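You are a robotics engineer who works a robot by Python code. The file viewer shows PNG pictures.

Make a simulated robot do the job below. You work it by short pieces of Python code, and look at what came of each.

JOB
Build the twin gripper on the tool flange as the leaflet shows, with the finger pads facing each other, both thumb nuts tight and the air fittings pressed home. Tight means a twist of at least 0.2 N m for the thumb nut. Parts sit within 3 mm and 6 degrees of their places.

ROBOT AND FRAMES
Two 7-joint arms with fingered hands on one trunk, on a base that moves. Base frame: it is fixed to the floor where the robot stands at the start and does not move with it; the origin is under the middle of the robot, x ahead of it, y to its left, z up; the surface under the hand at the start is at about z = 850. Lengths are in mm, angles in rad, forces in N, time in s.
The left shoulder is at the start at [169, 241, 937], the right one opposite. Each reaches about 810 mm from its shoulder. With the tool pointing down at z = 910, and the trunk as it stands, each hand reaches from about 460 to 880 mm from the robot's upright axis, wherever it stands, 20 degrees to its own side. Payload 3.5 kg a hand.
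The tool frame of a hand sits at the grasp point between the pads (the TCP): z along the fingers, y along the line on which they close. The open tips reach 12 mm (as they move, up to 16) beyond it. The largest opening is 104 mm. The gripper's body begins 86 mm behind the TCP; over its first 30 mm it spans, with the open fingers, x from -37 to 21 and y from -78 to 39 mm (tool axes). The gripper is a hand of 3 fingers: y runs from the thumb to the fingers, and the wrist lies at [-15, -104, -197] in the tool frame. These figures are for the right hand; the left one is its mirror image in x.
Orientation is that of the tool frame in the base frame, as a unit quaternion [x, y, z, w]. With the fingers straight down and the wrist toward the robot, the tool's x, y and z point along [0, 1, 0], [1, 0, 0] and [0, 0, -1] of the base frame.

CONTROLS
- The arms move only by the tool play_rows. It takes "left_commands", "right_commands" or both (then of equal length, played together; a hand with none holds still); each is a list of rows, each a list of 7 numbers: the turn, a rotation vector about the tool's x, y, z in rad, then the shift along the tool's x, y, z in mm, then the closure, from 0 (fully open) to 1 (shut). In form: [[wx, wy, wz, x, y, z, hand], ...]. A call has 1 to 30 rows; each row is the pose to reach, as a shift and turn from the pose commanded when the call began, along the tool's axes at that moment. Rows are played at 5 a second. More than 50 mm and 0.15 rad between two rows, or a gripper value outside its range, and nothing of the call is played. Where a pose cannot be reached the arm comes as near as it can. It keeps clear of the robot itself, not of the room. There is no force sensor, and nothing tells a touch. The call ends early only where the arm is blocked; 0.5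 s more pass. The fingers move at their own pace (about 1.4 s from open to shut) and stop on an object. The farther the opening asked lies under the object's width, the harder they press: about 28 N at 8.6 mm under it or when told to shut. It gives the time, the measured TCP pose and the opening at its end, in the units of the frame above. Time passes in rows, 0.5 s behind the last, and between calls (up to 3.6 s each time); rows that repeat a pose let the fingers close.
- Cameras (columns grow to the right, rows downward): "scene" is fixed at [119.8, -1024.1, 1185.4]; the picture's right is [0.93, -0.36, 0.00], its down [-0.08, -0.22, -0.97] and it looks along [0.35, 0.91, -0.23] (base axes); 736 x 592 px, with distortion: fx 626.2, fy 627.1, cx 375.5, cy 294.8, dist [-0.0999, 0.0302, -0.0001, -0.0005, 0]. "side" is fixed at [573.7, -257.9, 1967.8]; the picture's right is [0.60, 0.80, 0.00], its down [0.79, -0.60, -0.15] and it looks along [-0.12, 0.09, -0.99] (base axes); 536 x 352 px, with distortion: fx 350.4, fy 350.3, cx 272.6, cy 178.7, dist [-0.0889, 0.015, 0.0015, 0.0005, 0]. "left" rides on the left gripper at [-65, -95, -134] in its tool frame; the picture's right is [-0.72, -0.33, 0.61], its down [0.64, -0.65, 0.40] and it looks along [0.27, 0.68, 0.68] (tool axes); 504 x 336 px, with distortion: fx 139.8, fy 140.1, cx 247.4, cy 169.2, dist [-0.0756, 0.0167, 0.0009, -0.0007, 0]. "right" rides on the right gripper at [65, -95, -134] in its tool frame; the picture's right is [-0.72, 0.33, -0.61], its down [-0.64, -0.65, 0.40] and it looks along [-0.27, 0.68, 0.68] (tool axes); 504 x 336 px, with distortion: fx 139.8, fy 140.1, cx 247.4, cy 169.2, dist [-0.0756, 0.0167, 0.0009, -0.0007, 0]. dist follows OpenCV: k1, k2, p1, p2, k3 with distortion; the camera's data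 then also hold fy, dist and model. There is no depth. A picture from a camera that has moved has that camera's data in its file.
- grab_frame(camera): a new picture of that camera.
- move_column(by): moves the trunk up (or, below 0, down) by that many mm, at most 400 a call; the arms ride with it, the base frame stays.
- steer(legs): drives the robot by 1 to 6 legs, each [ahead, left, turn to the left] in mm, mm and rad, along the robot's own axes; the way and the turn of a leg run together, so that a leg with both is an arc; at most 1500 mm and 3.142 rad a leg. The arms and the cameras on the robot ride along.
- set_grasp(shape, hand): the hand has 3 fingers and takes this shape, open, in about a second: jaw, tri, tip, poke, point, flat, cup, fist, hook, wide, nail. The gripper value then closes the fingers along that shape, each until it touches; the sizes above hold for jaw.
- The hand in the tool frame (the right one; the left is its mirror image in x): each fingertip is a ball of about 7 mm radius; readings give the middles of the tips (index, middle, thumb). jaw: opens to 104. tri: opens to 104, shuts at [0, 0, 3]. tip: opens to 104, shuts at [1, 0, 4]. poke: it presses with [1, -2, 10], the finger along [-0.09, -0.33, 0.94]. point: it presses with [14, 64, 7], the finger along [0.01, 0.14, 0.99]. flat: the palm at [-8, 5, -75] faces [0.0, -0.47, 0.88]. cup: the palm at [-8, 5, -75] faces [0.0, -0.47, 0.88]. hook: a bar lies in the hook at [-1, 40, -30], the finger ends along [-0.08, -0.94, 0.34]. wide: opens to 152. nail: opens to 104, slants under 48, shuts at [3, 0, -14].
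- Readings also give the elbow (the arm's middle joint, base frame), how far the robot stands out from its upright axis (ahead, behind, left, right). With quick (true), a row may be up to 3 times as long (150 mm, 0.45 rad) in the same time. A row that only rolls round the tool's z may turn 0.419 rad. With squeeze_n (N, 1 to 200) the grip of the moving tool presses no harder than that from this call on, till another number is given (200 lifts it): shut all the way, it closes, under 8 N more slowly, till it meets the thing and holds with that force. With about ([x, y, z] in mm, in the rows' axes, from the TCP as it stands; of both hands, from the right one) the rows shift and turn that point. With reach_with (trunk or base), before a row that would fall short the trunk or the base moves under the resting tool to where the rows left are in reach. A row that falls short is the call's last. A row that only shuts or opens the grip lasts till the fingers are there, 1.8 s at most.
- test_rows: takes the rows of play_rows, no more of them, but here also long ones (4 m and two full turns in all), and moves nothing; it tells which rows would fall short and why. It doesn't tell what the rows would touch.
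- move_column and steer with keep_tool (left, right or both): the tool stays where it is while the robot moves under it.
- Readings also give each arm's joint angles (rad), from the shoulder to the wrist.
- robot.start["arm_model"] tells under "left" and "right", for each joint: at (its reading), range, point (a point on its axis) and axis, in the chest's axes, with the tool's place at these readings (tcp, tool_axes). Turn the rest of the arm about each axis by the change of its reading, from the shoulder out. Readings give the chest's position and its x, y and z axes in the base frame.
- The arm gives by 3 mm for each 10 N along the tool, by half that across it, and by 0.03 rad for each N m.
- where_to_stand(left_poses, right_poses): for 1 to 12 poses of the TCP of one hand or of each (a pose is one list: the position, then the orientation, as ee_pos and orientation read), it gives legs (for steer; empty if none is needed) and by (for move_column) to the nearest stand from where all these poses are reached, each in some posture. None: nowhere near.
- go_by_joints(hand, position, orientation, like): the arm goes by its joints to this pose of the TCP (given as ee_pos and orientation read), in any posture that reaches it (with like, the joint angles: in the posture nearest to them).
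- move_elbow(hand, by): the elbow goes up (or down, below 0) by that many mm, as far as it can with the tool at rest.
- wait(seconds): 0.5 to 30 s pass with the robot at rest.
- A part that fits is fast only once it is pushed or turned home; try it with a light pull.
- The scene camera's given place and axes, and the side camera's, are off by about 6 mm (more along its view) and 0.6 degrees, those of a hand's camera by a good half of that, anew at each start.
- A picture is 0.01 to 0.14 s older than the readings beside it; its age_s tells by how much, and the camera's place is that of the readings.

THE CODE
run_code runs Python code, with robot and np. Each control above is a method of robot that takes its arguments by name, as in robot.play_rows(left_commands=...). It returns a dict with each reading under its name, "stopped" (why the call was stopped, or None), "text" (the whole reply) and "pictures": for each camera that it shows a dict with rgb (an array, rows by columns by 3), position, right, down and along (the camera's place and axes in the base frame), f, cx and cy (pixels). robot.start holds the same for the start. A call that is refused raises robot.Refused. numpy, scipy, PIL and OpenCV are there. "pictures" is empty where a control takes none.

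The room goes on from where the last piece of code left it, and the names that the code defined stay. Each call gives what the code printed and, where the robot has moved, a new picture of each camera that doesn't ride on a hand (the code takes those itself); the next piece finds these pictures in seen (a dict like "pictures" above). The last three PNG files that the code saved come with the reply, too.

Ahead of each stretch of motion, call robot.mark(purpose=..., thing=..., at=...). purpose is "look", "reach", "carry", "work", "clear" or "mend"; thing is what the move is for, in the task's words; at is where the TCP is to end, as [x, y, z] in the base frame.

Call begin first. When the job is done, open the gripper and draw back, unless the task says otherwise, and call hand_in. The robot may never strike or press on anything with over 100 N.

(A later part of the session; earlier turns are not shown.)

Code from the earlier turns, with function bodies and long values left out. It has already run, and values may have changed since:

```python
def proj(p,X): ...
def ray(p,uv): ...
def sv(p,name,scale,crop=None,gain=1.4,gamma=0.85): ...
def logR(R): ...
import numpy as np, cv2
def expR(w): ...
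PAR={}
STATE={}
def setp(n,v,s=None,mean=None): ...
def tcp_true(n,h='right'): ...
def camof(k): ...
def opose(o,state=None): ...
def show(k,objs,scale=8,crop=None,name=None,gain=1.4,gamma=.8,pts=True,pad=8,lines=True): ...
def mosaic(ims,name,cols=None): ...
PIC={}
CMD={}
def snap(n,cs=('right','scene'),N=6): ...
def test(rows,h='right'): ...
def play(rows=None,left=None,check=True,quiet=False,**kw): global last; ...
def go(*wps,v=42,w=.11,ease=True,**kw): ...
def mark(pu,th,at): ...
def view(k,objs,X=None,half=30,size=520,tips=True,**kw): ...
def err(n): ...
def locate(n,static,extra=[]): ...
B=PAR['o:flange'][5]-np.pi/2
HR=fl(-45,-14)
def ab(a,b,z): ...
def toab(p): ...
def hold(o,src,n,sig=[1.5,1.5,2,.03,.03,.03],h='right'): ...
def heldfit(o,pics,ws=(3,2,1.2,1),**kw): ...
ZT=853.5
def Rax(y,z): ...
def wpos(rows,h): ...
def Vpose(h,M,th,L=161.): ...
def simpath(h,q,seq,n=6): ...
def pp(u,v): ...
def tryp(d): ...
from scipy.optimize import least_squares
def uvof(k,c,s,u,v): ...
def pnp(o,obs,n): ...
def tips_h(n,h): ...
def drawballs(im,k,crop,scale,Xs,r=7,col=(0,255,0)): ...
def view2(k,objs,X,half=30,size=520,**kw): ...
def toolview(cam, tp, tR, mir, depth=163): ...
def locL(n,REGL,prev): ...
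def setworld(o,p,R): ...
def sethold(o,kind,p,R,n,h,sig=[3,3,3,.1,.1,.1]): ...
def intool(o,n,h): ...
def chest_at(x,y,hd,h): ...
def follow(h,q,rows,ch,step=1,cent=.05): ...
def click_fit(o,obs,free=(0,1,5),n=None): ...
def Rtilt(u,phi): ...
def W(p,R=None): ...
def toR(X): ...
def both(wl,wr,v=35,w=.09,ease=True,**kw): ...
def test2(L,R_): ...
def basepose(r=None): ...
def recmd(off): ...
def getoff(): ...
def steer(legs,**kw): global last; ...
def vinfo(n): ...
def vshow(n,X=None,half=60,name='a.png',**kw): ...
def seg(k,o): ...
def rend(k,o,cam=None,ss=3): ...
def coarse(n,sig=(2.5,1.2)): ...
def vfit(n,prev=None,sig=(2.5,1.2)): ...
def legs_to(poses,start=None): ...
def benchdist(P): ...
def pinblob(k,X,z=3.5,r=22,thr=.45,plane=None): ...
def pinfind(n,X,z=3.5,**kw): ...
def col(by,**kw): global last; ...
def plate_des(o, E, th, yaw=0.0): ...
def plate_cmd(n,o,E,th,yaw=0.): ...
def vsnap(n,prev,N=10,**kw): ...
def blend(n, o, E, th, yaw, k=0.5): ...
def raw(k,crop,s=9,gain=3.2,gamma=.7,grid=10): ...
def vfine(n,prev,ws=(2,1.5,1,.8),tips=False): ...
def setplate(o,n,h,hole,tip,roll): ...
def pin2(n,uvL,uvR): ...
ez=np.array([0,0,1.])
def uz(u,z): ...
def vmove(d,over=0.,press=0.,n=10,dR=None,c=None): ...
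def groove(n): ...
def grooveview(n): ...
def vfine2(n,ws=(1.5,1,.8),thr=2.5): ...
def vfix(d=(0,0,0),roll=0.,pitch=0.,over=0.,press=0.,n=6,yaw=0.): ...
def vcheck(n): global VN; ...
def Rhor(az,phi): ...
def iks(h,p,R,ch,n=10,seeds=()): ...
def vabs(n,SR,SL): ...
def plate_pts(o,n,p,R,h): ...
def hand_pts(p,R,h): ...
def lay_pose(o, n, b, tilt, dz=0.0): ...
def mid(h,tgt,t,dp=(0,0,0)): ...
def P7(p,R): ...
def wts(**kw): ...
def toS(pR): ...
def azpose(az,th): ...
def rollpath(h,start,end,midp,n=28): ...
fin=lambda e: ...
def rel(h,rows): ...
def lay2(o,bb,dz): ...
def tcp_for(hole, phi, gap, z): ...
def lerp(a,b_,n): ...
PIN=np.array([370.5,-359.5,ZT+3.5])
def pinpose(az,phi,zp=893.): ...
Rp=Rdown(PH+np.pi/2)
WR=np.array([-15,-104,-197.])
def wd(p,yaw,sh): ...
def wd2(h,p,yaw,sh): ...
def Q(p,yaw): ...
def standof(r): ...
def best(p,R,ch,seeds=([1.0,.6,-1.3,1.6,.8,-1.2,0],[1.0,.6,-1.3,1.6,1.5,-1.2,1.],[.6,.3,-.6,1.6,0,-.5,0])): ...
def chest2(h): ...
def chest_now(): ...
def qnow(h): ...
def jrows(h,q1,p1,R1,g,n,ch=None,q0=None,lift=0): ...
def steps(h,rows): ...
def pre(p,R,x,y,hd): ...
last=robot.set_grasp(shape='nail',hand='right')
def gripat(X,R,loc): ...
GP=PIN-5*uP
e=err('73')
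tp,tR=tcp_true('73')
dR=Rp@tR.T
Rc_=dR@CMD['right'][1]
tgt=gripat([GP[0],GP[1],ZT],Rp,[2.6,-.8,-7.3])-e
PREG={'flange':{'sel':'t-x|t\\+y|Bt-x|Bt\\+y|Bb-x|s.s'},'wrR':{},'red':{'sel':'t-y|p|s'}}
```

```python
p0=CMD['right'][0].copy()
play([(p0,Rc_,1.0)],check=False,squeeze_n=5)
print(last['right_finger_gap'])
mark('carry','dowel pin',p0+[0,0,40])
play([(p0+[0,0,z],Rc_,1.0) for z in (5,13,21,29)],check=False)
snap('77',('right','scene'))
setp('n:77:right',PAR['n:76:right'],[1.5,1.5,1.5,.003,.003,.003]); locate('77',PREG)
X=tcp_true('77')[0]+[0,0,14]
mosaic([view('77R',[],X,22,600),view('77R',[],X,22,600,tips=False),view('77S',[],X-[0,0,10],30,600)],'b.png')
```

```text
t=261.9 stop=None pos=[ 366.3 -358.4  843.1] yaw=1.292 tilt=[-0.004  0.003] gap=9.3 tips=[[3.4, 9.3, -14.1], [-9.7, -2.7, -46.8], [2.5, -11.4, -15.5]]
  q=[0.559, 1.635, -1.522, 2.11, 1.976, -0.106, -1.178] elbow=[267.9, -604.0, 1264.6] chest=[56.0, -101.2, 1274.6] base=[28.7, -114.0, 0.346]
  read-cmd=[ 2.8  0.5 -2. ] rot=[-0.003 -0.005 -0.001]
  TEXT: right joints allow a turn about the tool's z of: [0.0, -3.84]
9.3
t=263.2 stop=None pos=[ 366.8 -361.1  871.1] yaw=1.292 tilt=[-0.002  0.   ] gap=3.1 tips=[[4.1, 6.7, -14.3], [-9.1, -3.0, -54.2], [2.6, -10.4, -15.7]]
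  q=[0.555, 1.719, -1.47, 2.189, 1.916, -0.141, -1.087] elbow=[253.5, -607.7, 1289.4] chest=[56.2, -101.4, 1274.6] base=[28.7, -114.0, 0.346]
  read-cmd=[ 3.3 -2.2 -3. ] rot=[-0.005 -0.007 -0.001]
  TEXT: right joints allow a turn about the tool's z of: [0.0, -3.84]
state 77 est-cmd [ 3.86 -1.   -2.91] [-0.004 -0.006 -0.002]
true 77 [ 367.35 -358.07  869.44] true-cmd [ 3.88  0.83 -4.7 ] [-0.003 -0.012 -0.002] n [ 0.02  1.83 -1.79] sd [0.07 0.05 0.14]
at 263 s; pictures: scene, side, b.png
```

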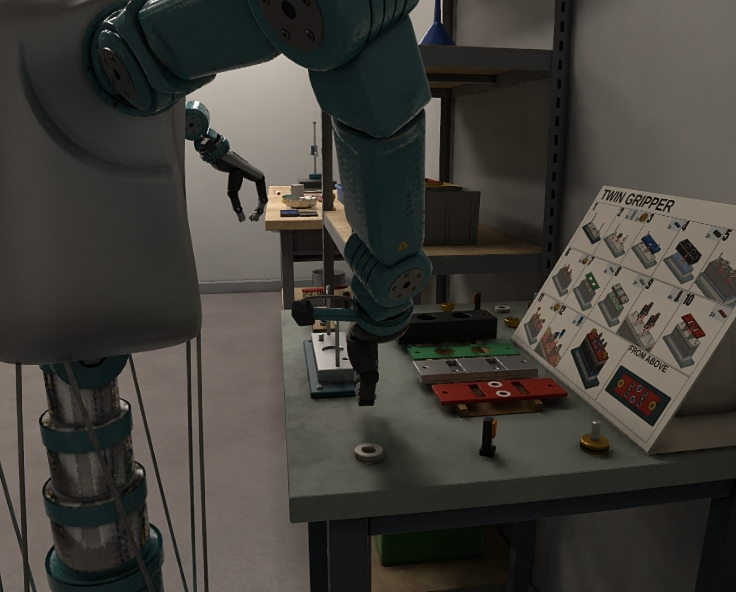

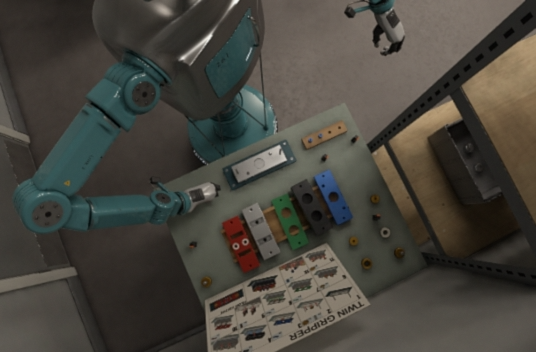

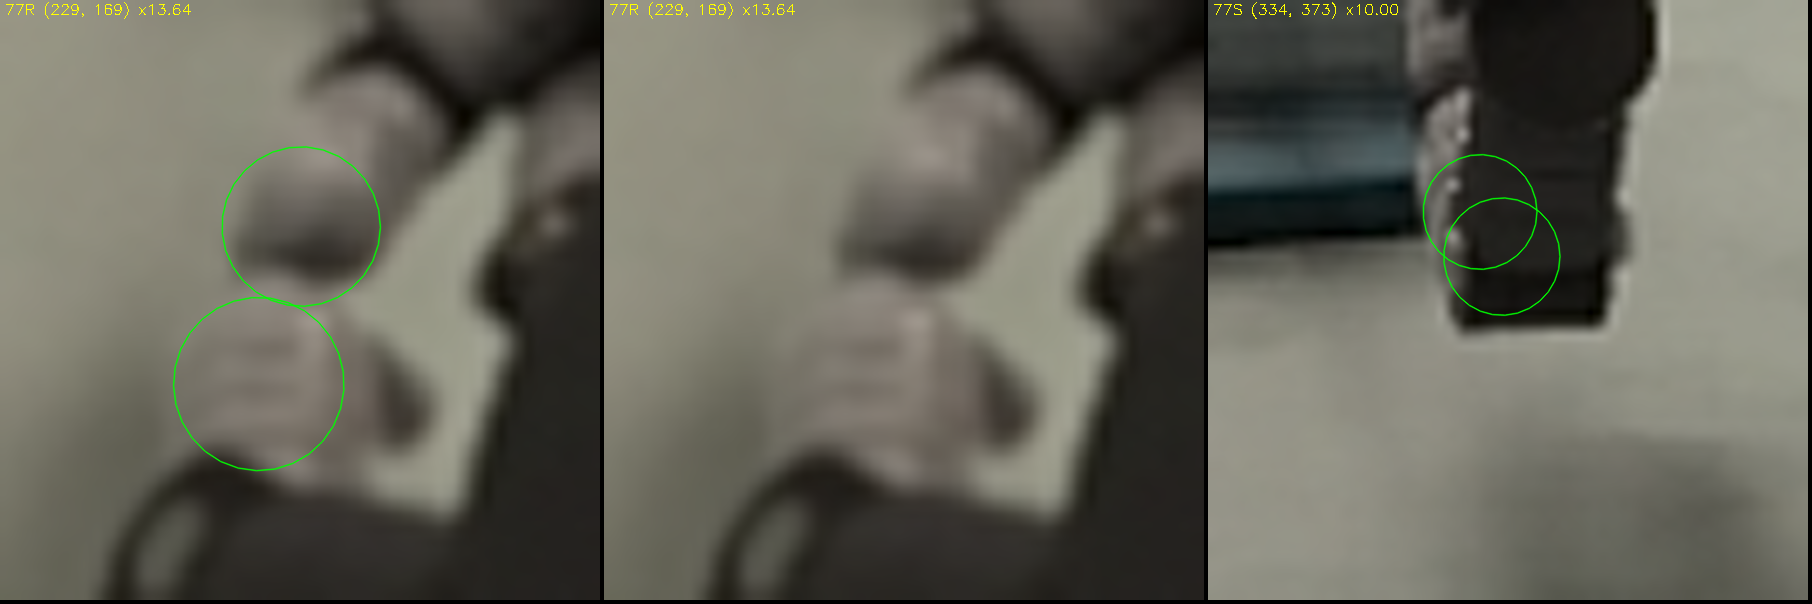

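```python
def triang(obs):
    A=np.zeros((3,3));b=np.zeros(3)
    for k,uv in obs:
        c=camof(k); d=ray(c,np.array([uv]))[0]; d/=np.linalg.norm(d); M=np.eye(3)-np.outer(d,d); A+=M; b+=M@c['position']
    return np.linalg.solve(A,b)
E=triang([('77R',uvof('77R',(229,169),13.64,400,415)),('77S',uvof('77S',(334,373),10,1629-1208,236))]); tp,tR=tcp_true('77'); print(E,tR.T@(E-tp))
El=tR.T@(E-tp); ax=np.array([-1.,0,0])
def setheldpin(n,El,ax):
    tp,tR=tcp_true(n); z=-tR@ax/np.linalg.norm(ax); x=np.cross(z,tR[:,1]); x/=np.linalg.norm(x); R=np.array([x,np.cross(z,x),z]).T
    sethold('hp','pin',tp+tR@El+z*20,R,n,'right')
setheldpin('77',El,ax)
mosaic([view('77R',['hp'],X,18,600,tips=False),view('77R',[],X,18,600,tips=False,gain=1.8,gamma=1.3),view('77S',['hp'],X,15,600,tips=False,gain=2.5),view('77S',[],X,15,600,tips=False,gain=2.5)],'b.png',2)
```

```text
[ 379.701 -363.038  882.929] [-13.279  -1.318 -13.463]
at 263 s; pictures: b.png
```

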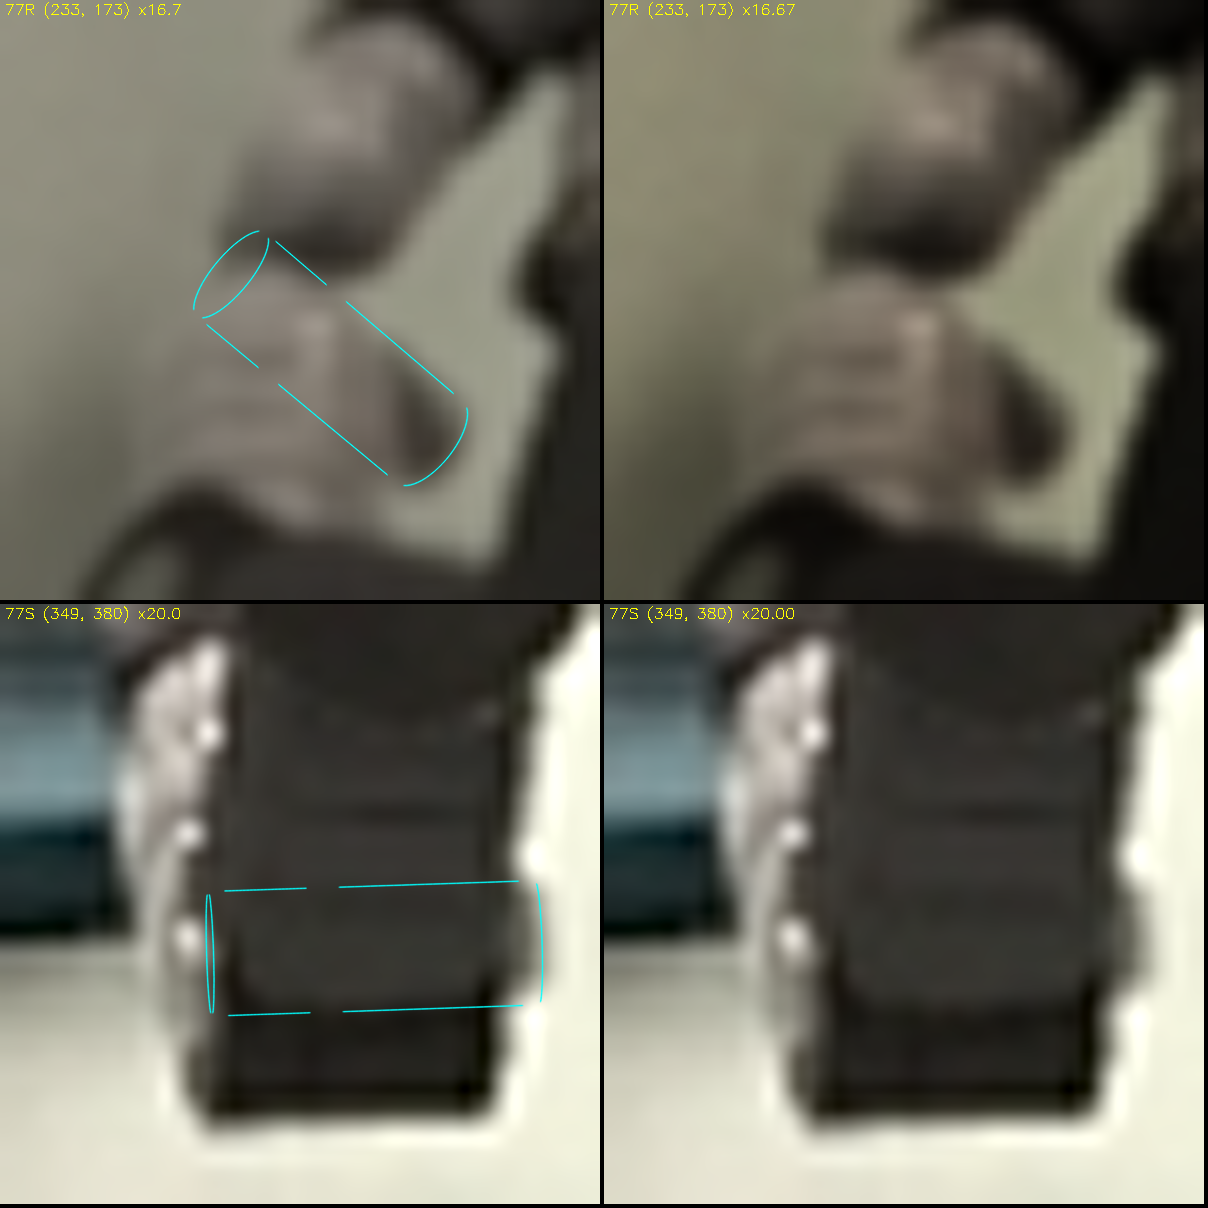

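```python
def onplane(k,uv,xv,h='right'):
    n=PIC[k]['state']; tp,tR=tcp_true(n,h); c=camof(k); o=tR.T@(c['position']-tp); d=tR.T@ray(c,np.array([uv]))[0]; return o+d*(xv-o[0])/d[0]
print('mid DIP',onplane('73R',(60+708/3.5,20+592/3.5),-9),onplane('73R',(60+735/3.5,20+540/3.5),-9),'77',onplane('77R',uvof('77R',(229,169),13.64,480,280),-9))
print('thumb IP',onplane('73R',(60+620/3.5,20+697/3.5),8),'index PIP',onplane('73R',(60+735/3.5,20+490/3.5),6))
PPn=np.array([3.3,-1.5,-15.]); AZ=B+np.pi+.2; Ri=Rhor(AZ,.3); e=err('77')
p0,R0=CMD['right']; dw=logR(Ri@R0.T); print(np.linalg.norm(dw))
def bez(P,t):
    P=[np.array(p,float) for p in P]
    while len(P)>1: P=[a+(b-a)*t for a,b in zip(P,P[1:])]
    return P[0]
def easets(n):
    wt=np.ones(n); wt[[0,-1]]=.5; return np.cumsum(wt)/wt.sum()
c0=p0+R0@PPn; 
rows=[]
for t in easets(14):
    R=expR(dw*t)@R0; c=bez([c0,ab(465,-262,950),ab(478,-170,945),ab(455,-128,922)],t); rows.append((c-R@PPn,R,1.0))
print(steps('right',rows),test(rows))
ch=chest_now(); f=follow('right',qnow('right'),rows,ch)
for r,o in zip(rows,f): print(toab(r[0]+r[1]@PPn),toab(r[0]+r[1]@WR),toab(r[0]+r[1]@[-37,-78,-116]),o[0].round(2),round(o[1],1),round(o[2],2))
print(robot.test_rows(right_commands=rel('right',rows+[(rows[-1][0]+ab(-28,0,-28),Ri,1)]))['text'].split('\ntime')[0])
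```

```text
mid DIP [ -9.      7.928 -21.281] [ -9.     31.181 -27.01 ] 77 [ -9.      6.858 -24.182]
thumb IP [  8.    -43.832 -24.824] index PIP [  6.     35.843 -39.593]
1.2849577450369825
(np.float64(14.204767212484457), np.float64(0.09884290346438276)) True
[ 432.4 -272.9  895.9] [ 455.6 -376.2 1076.9] [ 474.3 -351.5  994.6] [ 0.63  1.73 -1.49  2.18  2.03 -0.24 -1.15] 0.0 0.33
[ 440.  -267.3  907.7] [ 482.5 -368.9 1086.1] [ 492.6 -344.4 1002.4] [ 0.68  1.7  -1.44  2.13  2.1  -0.42 -1.13] 0.0 0.39
[ 446.7 -259.5  917.3] [ 508.1 -358.9 1091.4] [ 509.7 -334.9 1006.9] [ 0.7   1.66 -1.37  2.06  2.15 -0.58 -1.08] 0.0 0.45
[ 452.5 -249.7  924.9] [ 532.2 -346.7 1092.9] [ 525.2 -323.4 1008.4] [ 0.7   1.6  -1.29  1.99  2.18 -0.73 -1.03] 0.0 0.53
[ 457.4 -238.4  930.7] [ 554.7 -332.7 1090.7] [ 539.1 -310.1 1007.2] [ 0.68  1.52 -1.21  1.91  2.2  -0.88 -0.97] 0.0 0.61
[ 461.2 -225.8  934.6] [ 575.2 -317.2 1085. ] [ 551.2 -295.5 1003.3] [ 0.64  1.43 -1.11  1.82  2.21 -1.02 -0.91] 0.0 0.66
[ 464.  -212.3  937. ] [ 593.7 -300.6 1076.2] [ 561.5 -280.   997.1] [ 0.6   1.33 -1.    1.72  2.19 -1.16 -0.85] 0.0 0.67
[ 465.8 -198.4  937.9] [ 609.9 -283.3 1064.4] [ 569.8 -263.8  988.6] [ 0.57  1.21 -0.91  1.63  2.17 -1.3  -0.79] 0.0 0.69
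[ 466.5 -184.2  937.4] [ 623.6 -265.7 1049.8] [ 576.  -247.5  978.2] [ 0.57  1.1  -0.85  1.52  2.15 -1.43 -0.74] 0.0 0.58
[ 466.  -170.3  935.7] [ 634.7 -248.1 1032.9] [ 580.1 -231.3  966.1] [ 0.59  1.   -0.83  1.41  2.14 -1.53 -0.7 ] 0.0 0.48
[ 464.4 -156.9  932.9] [ 643.1 -231.  1013.7] [ 582.  -215.7  952.5] [ 0.63  0.9  -0.84  1.3   2.15 -1.62 -0.68] 0.0 0.39
[ 461.5 -144.3  929.2] [ 648.5 -214.8  992.7] [ 581.5 -201.   937.5] [ 0.66  0.82 -0.87  1.17  2.17 -1.69 -0.67] 0.0 0.31
[ 457.5 -133.1  924.6] [ 651.  -199.8  970.1] [ 578.7 -187.6  921.6] [ 0.69  0.73 -0.91  1.04  2.2  -1.77 -0.68] 0.0 0.24
[ 455. -128.  922.] [ 651.1 -192.8  958.3] [ 576.4 -181.4  913.3] [ 0.71  0.69 -0.92  0.97  2.21 -1.8  -0.68] 0.0 0.2
every row is in reach
right fingertips at the last pose, as now bent (base frame): [[391.0, -208.0, 891.0], [434.0, -218.0, 891.0], [393.0, -226.0, 891.0]]
at 263 s; pictures: scene, side
```

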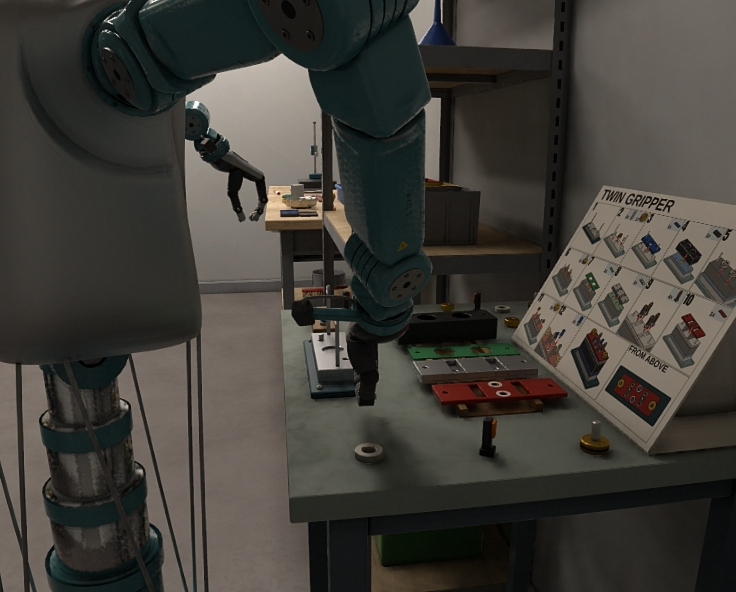

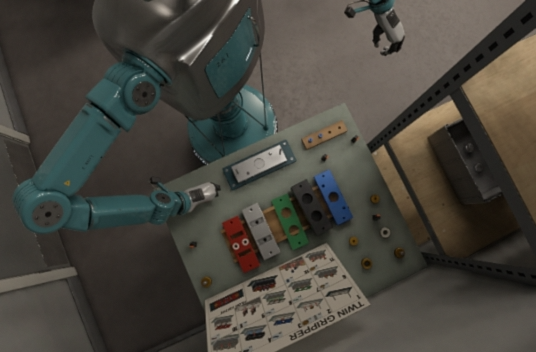

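```python
AZ=B+np.pi+.25; Ri=Rhor(AZ,.45); dw=logR(Ri@R0.T); rows=[]
for t in easets(14):
    R=expR(dw*t)@R0; c=bez([c0,ab(465,-262,950),ab(478,-165,945),ab(446,-128,921)],t); rows.append((c-R@PPn,R,1.0))
print(steps('right',rows))
mark('carry','dowel pin',HR+[0,0,12])
play(rows)
snap('78',('right','scene','side'))
mosaic([sv(PIC['78R'],None,3.5,(100,40,380,320)),sv(PIC['78S'],None,6,(290,250,450,410),1.6)],'a.png')
```

```text
(np.float64(14.333133842833002), np.float64(0.08848922562781514))
t=266.5 stop=None pos=[ 398.7 -218.8  907.8] yaw=1.606 tilt=[-0.899 -0.034] gap=2.8 tips=[[4.1, 6.7, -14.3], [-8.7, -3.3, -56.8], [2.6, -10.4, -15.7]]
  q=[0.866, 0.806, -1.269, 1.141, 2.347, -1.59, -0.799] elbow=[381.7, -450.5, 1119.0] chest=[56.1, -101.4, 1274.6] base=[28.7, -114.0, 0.346]
  read-cmd=[ 2.3  0.1 -3.7] rot=[-0.004 -0.001 -0.   ]
  TEXT: right joints allow a turn about the tool's z of: [3.316, -0.524]
state 78 est-cmd [ 2.76  0.15 -4.28] [-0.004 -0.004 -0.002]
at 266 s; pictures: scene, side, a.png
```

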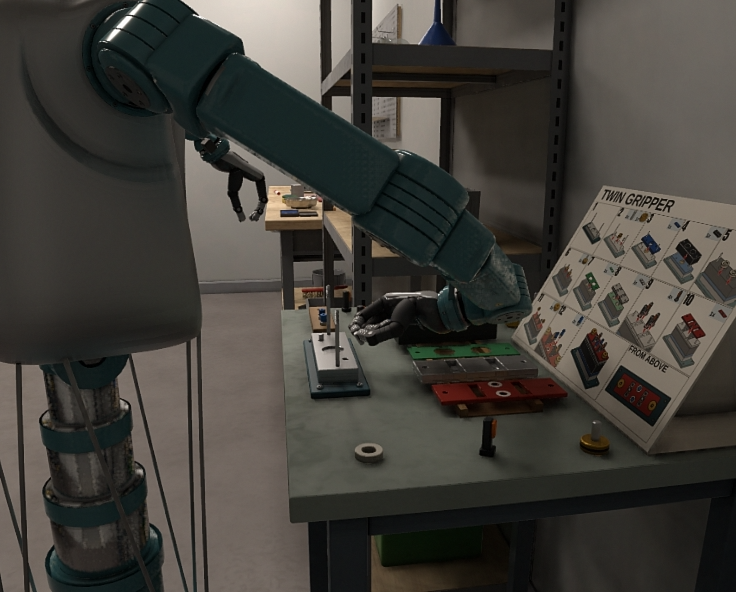

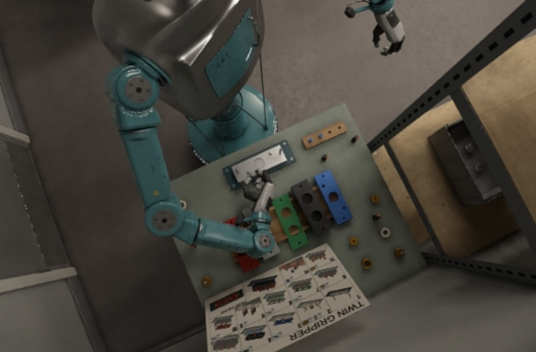

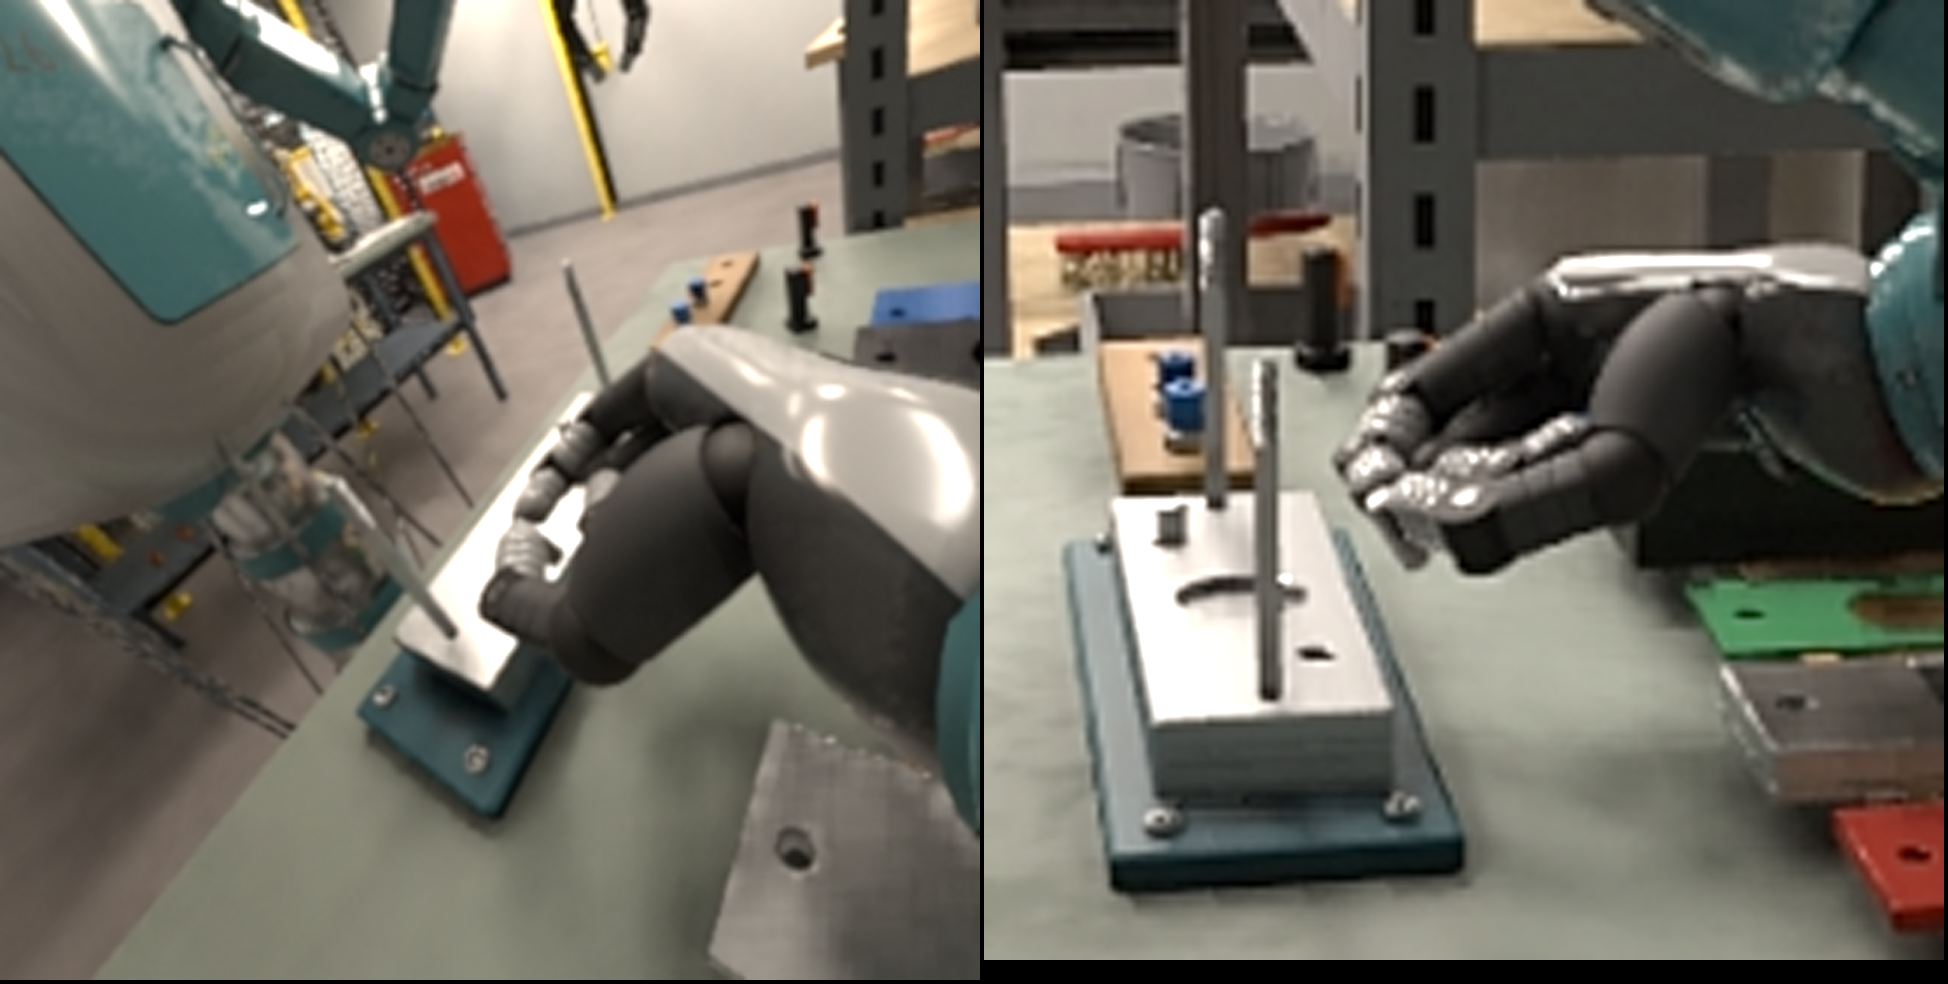

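```python
setp('n:78:right',PAR['n:77:right'],[3,3,3,.003,.003,.003])
IREG={'flange':{'sel':'t\\+y|t-x|Bt-x|Bt\\+y|Bt\\+x|Bt-y|Bb|s.s'},'grey':{'sel':'t-x|t-y|h-'},'holder':{'sel':'t'}}
locate('78',IREG)
X=tcp_true('78')[0]+tcp_true('78')[1]@[-5,-1,-14]
mosaic([show('78R',['flange','grey','holder','hp'],3.5,crop=(140,80,380,320)),view('78R',['hp'],X,18,840,tips=False,gain=1.1)],'a.png')
mosaic([view('78S',['hp','flange'],X,24,900,tips=True,gain=1.8),view('78S',[],X,24,900,tips=False,gain=2,gamma=.7)],'b.png')
```

```text
true 78 [ 399.97 -217.45  904.16] true-cmd [ 3.54  1.45 -7.34] [ 0.    -0.015 -0.013] n [ 0.78  1.3  -3.06] sd [0.23 0.19 0.33]
code12:159: RuntimeWarning: invalid value encountered in cast
  im=sv(cam,None,scale,crop,gain,gamma).copy(); f=lambda uv:(((uv-crop[:2]+.5)*scale-.5)*16).round().astype(np.int32)
at 266 s; pictures: a.png, b.png
```

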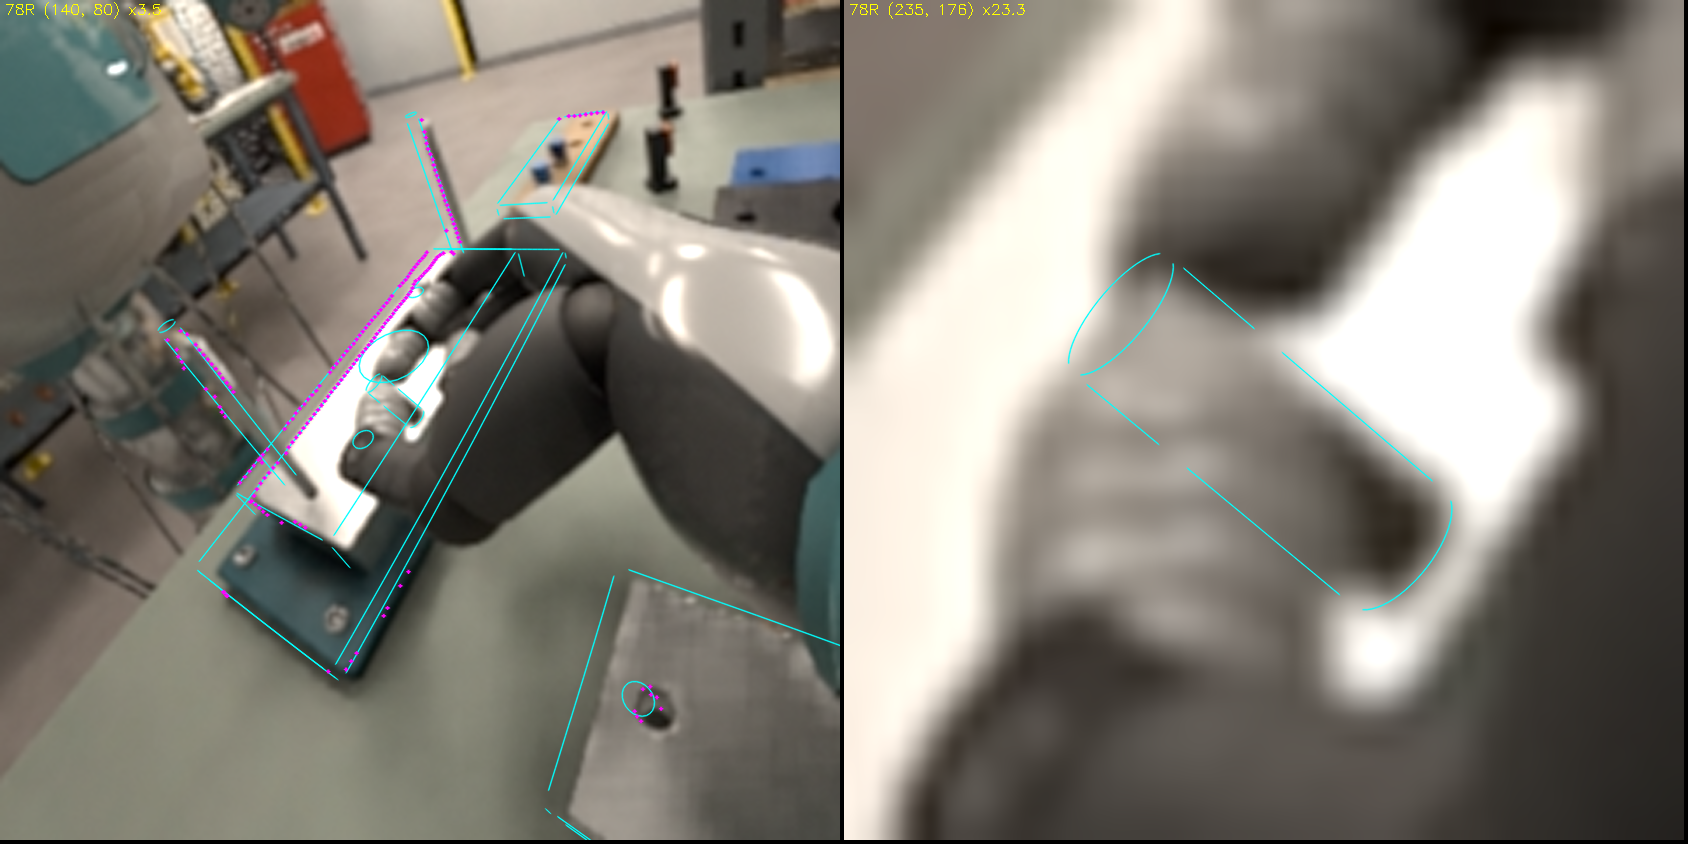

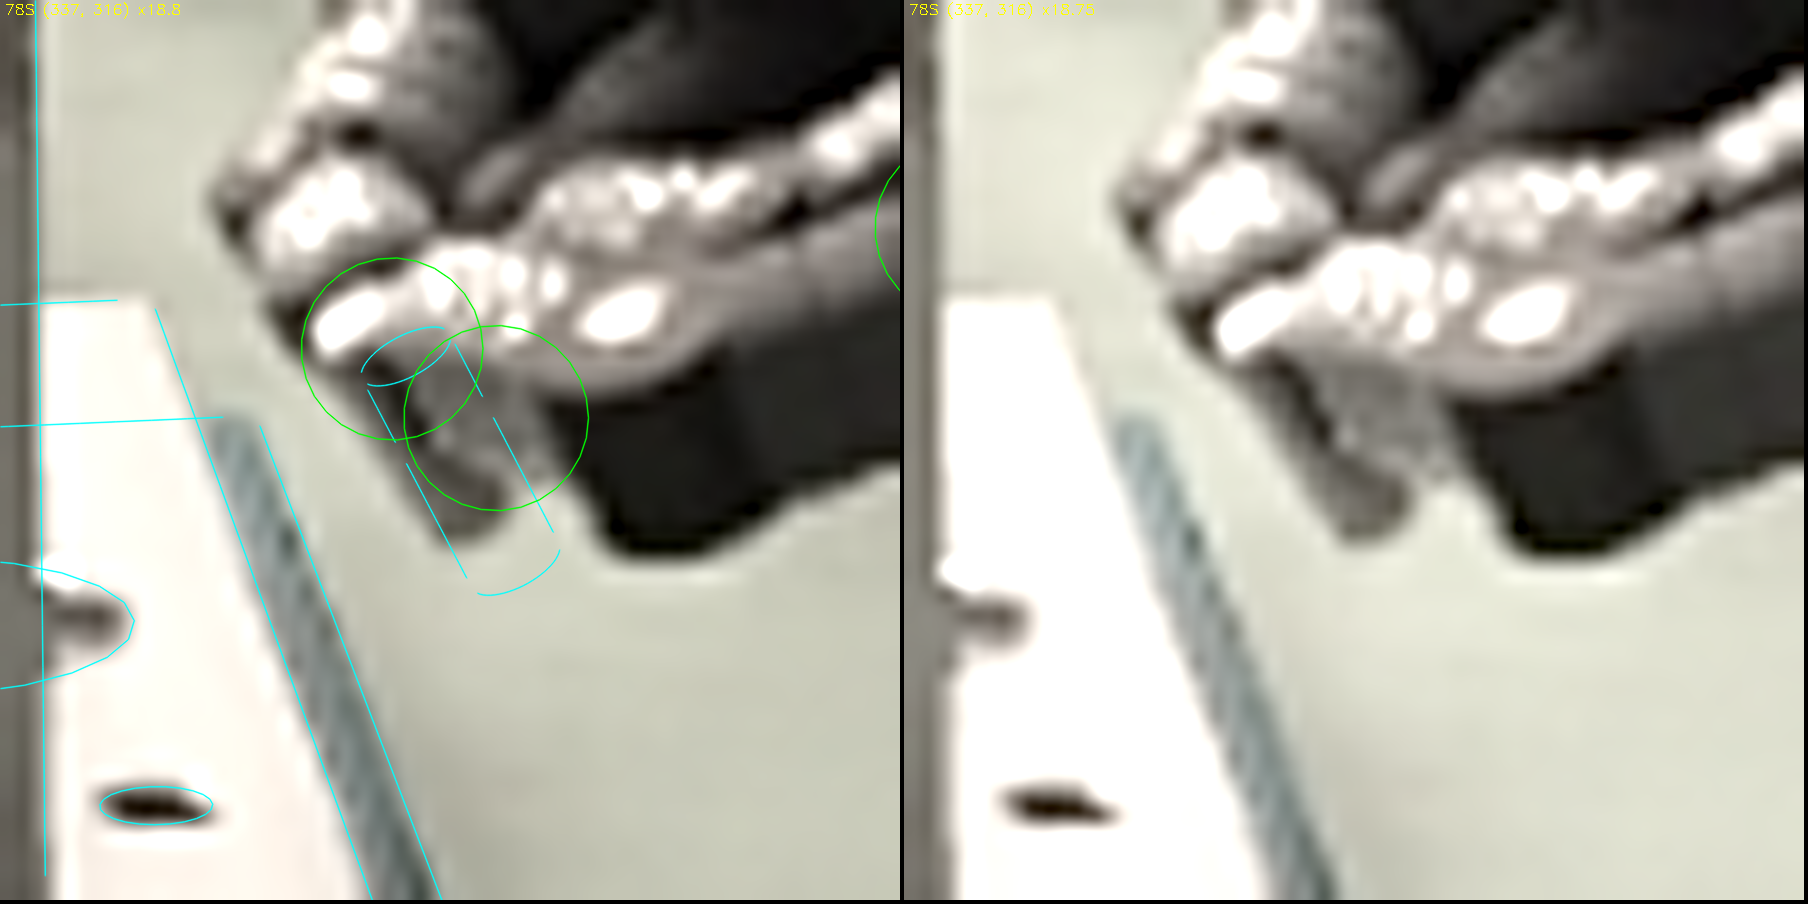

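```python
def clickstate(n,obs,h='right',sig=[4,4,4,.004,.004,.004]):
    key='n:%s:%s'%(n,h)
    def f(x):
        PAR[key]=x; return np.concatenate([proj(camof(k),X)[0]-uv for k,uv,X in obs]+[x/np.array(sig)*.7])
    r=least_squares(f,np.zeros(6),x_scale=sig); f(r.x); print(r.x.round(3),r.fun[:-6].round(1)); setp(key,r.x,sig,mean=np.zeros(6))
def W_(o,l,n=None): p,R=opose(o,n); return p+R@np.array(l,float)
u=lambda x,y:uvof('78R',(140,80),3.5,x,y)
clickstate('78',[('78R',u(312,494),W_('flange',[-73,0,0])),('78R',u(655,709),W_('grey',[-73,0,0])),('78R',u(427,120),W_('flange',[73,0,82.5])),('78R',u(190,338),W_('flange',[-73,0,82.5])),('78R',u(350,553),W_('flange',[-85,-28,0]))])
locate('78',IREG)
mosaic([show('78R',['flange','grey','holder','hp'],3.5,crop=(140,80,380,320)),view('78S',['hp','flange'],X,24,840,tips=True,gain=1.8)],'a.png')
```

```text
[-3.605  0.222  2.773  0.    -0.001  0.002] [ 0.4 -0.   0.5  0.  -0.4  0.6 -0.4  0.3 -0.5 -0.9]
true 78 [ 395.58 -218.52  908.87] true-cmd [-0.85  0.37 -2.64] [-0.005 -0.002 -0.004] n [-3.61  0.22  1.64] sd [0.05 0.07 0.22]
at 266 s; pictures: a.png
```

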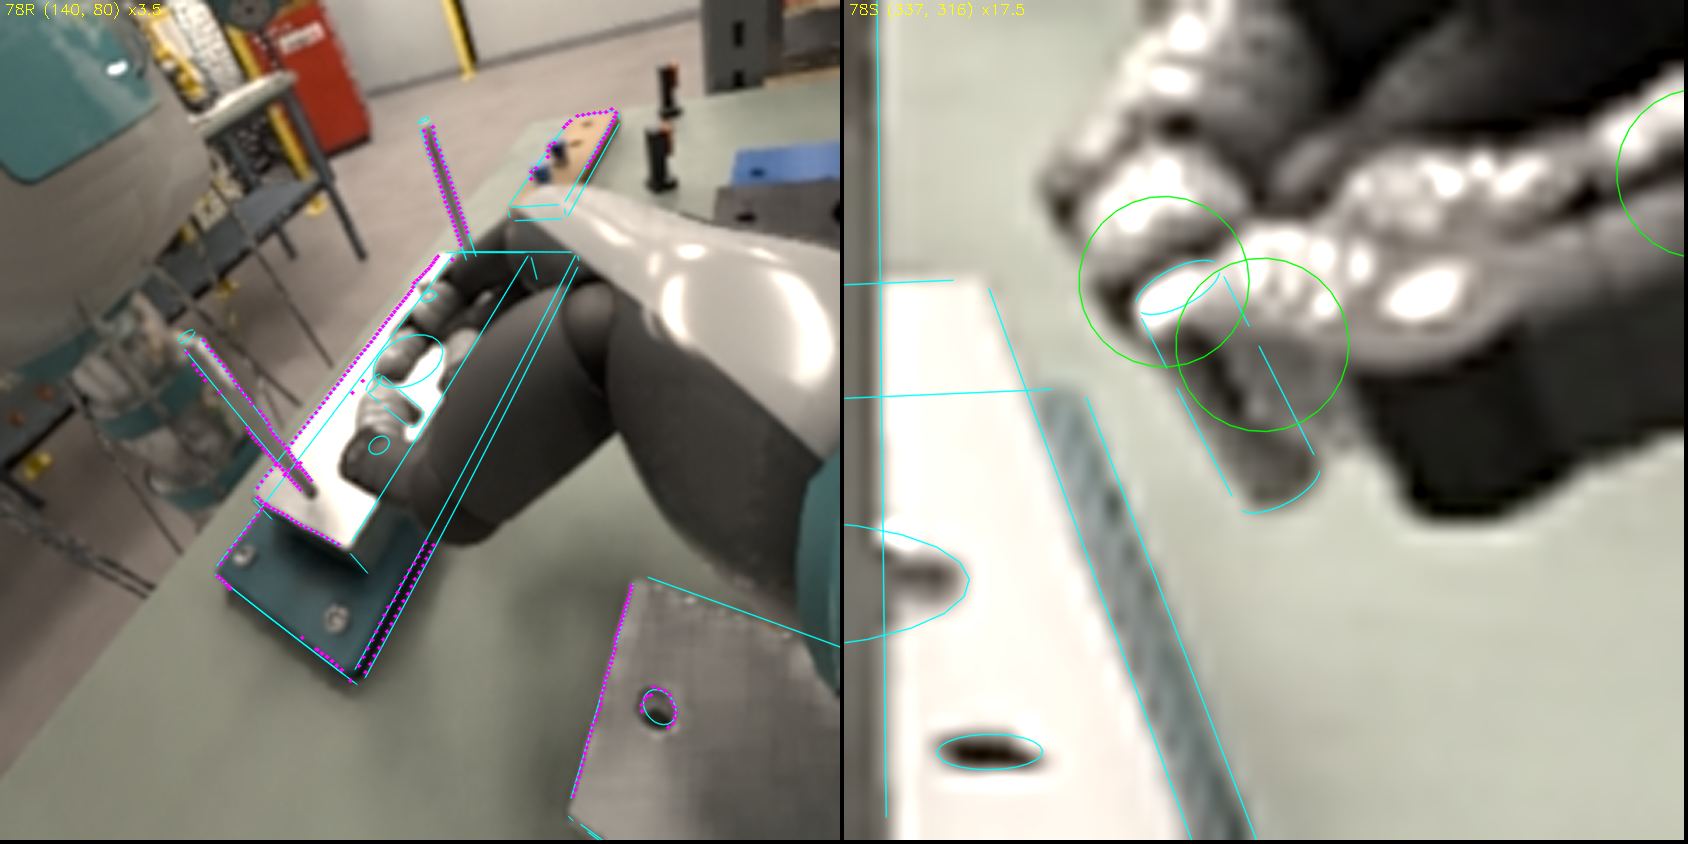

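```python
def pinend(n):
    p,R=opose('hp',n); return p-R[:,2]*20,R[:,2]
E,ax_=pinend('78'); print(toab(E),ax_,toab(HR))
dI=np.array([np.cos(AZ),np.sin(AZ),0]); R2=Rhor(AZ,.33)
def cmd_for(n,loc,target,Rtrue):
    tp,tR=tcp_true(n); cp,cR=STATE[n]['cmd']; return np.array(target)-Rtrue@loc-(tp-cp),Rtrue@tR.T@cR
tgt=HR+dI*(-.2+(5+1.1)*np.tan(.33))+ez*5
p1,R1=cmd_for('78',El,tgt,R2); print(p1-CMD['right'][0])
go((p1+[0,0,6]-dI*3,R1,1.,10),(p1,R1,1.,5),w=.06)
snap('79',('right','scene'))
setp('n:79:right',PAR['n:78:right'],[2,2,2,.003,.003,.003]); locate('79',IREG)
E,ax_=pinend('79'); print('end-target',toab(E)-toab(tgt),ax_)
mosaic([show('79R',['flange','grey','holder','hp'],3.5,crop=(140,80,380,320)),view('79R',['hp','flange'],E,16,840,tips=False,gain=1.)],'a.png')
mosaic([view('79S',['hp','flange'],E,20,900,tips=False,gain=1.5),view('79S',[],E,20,900,tips=False,gain=1.5,gamma=.8)],'b.png')
```

```text
[ 450.7 -126.3  902.8] [-0.437 -0.009  0.9  ] [ 426.5 -130.3  882.2]
[-25.5     1.066 -13.437]
t=267.7 stop=None pos=[ 373.  -217.   895.3] yaw=1.614 tilt=[-0.944 -0.04 ] gap=2.7 tips=[[4.1, 6.7, -14.3], [-8.7, -3.3, -56.8], [3.4, -11.2, -14.9]]
  q=[0.829, 0.77, -1.323, 1.091, 2.414, -1.621, -0.813] elbow=[376.2, -445.0, 1101.9] chest=[55.4, -102.1, 1272.4] base=[28.6, -114.0, 0.346]
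  read-cmd=[ 2.1  0.8 -2.8] rot=[-0.001 -0.006  0.004]
  TEXT: right joints allow a turn about the tool's z of: [3.142, -0.524]
state 79 est-cmd [ 3.18  0.8  -3.37] [-0.001 -0.007  0.003]
true 79 [ 370.52 -217.42  896.05] true-cmd [-0.42  0.41 -2.02] [ 0.001 -0.002  0.001] n [-3.6  -0.4   1.35] sd [0.04 0.06 0.16]
end-target [0.4 0.3 0.6] [-0.324 -0.019  0.946]
at 268 s; pictures: scene, side, a.png, b.png
```

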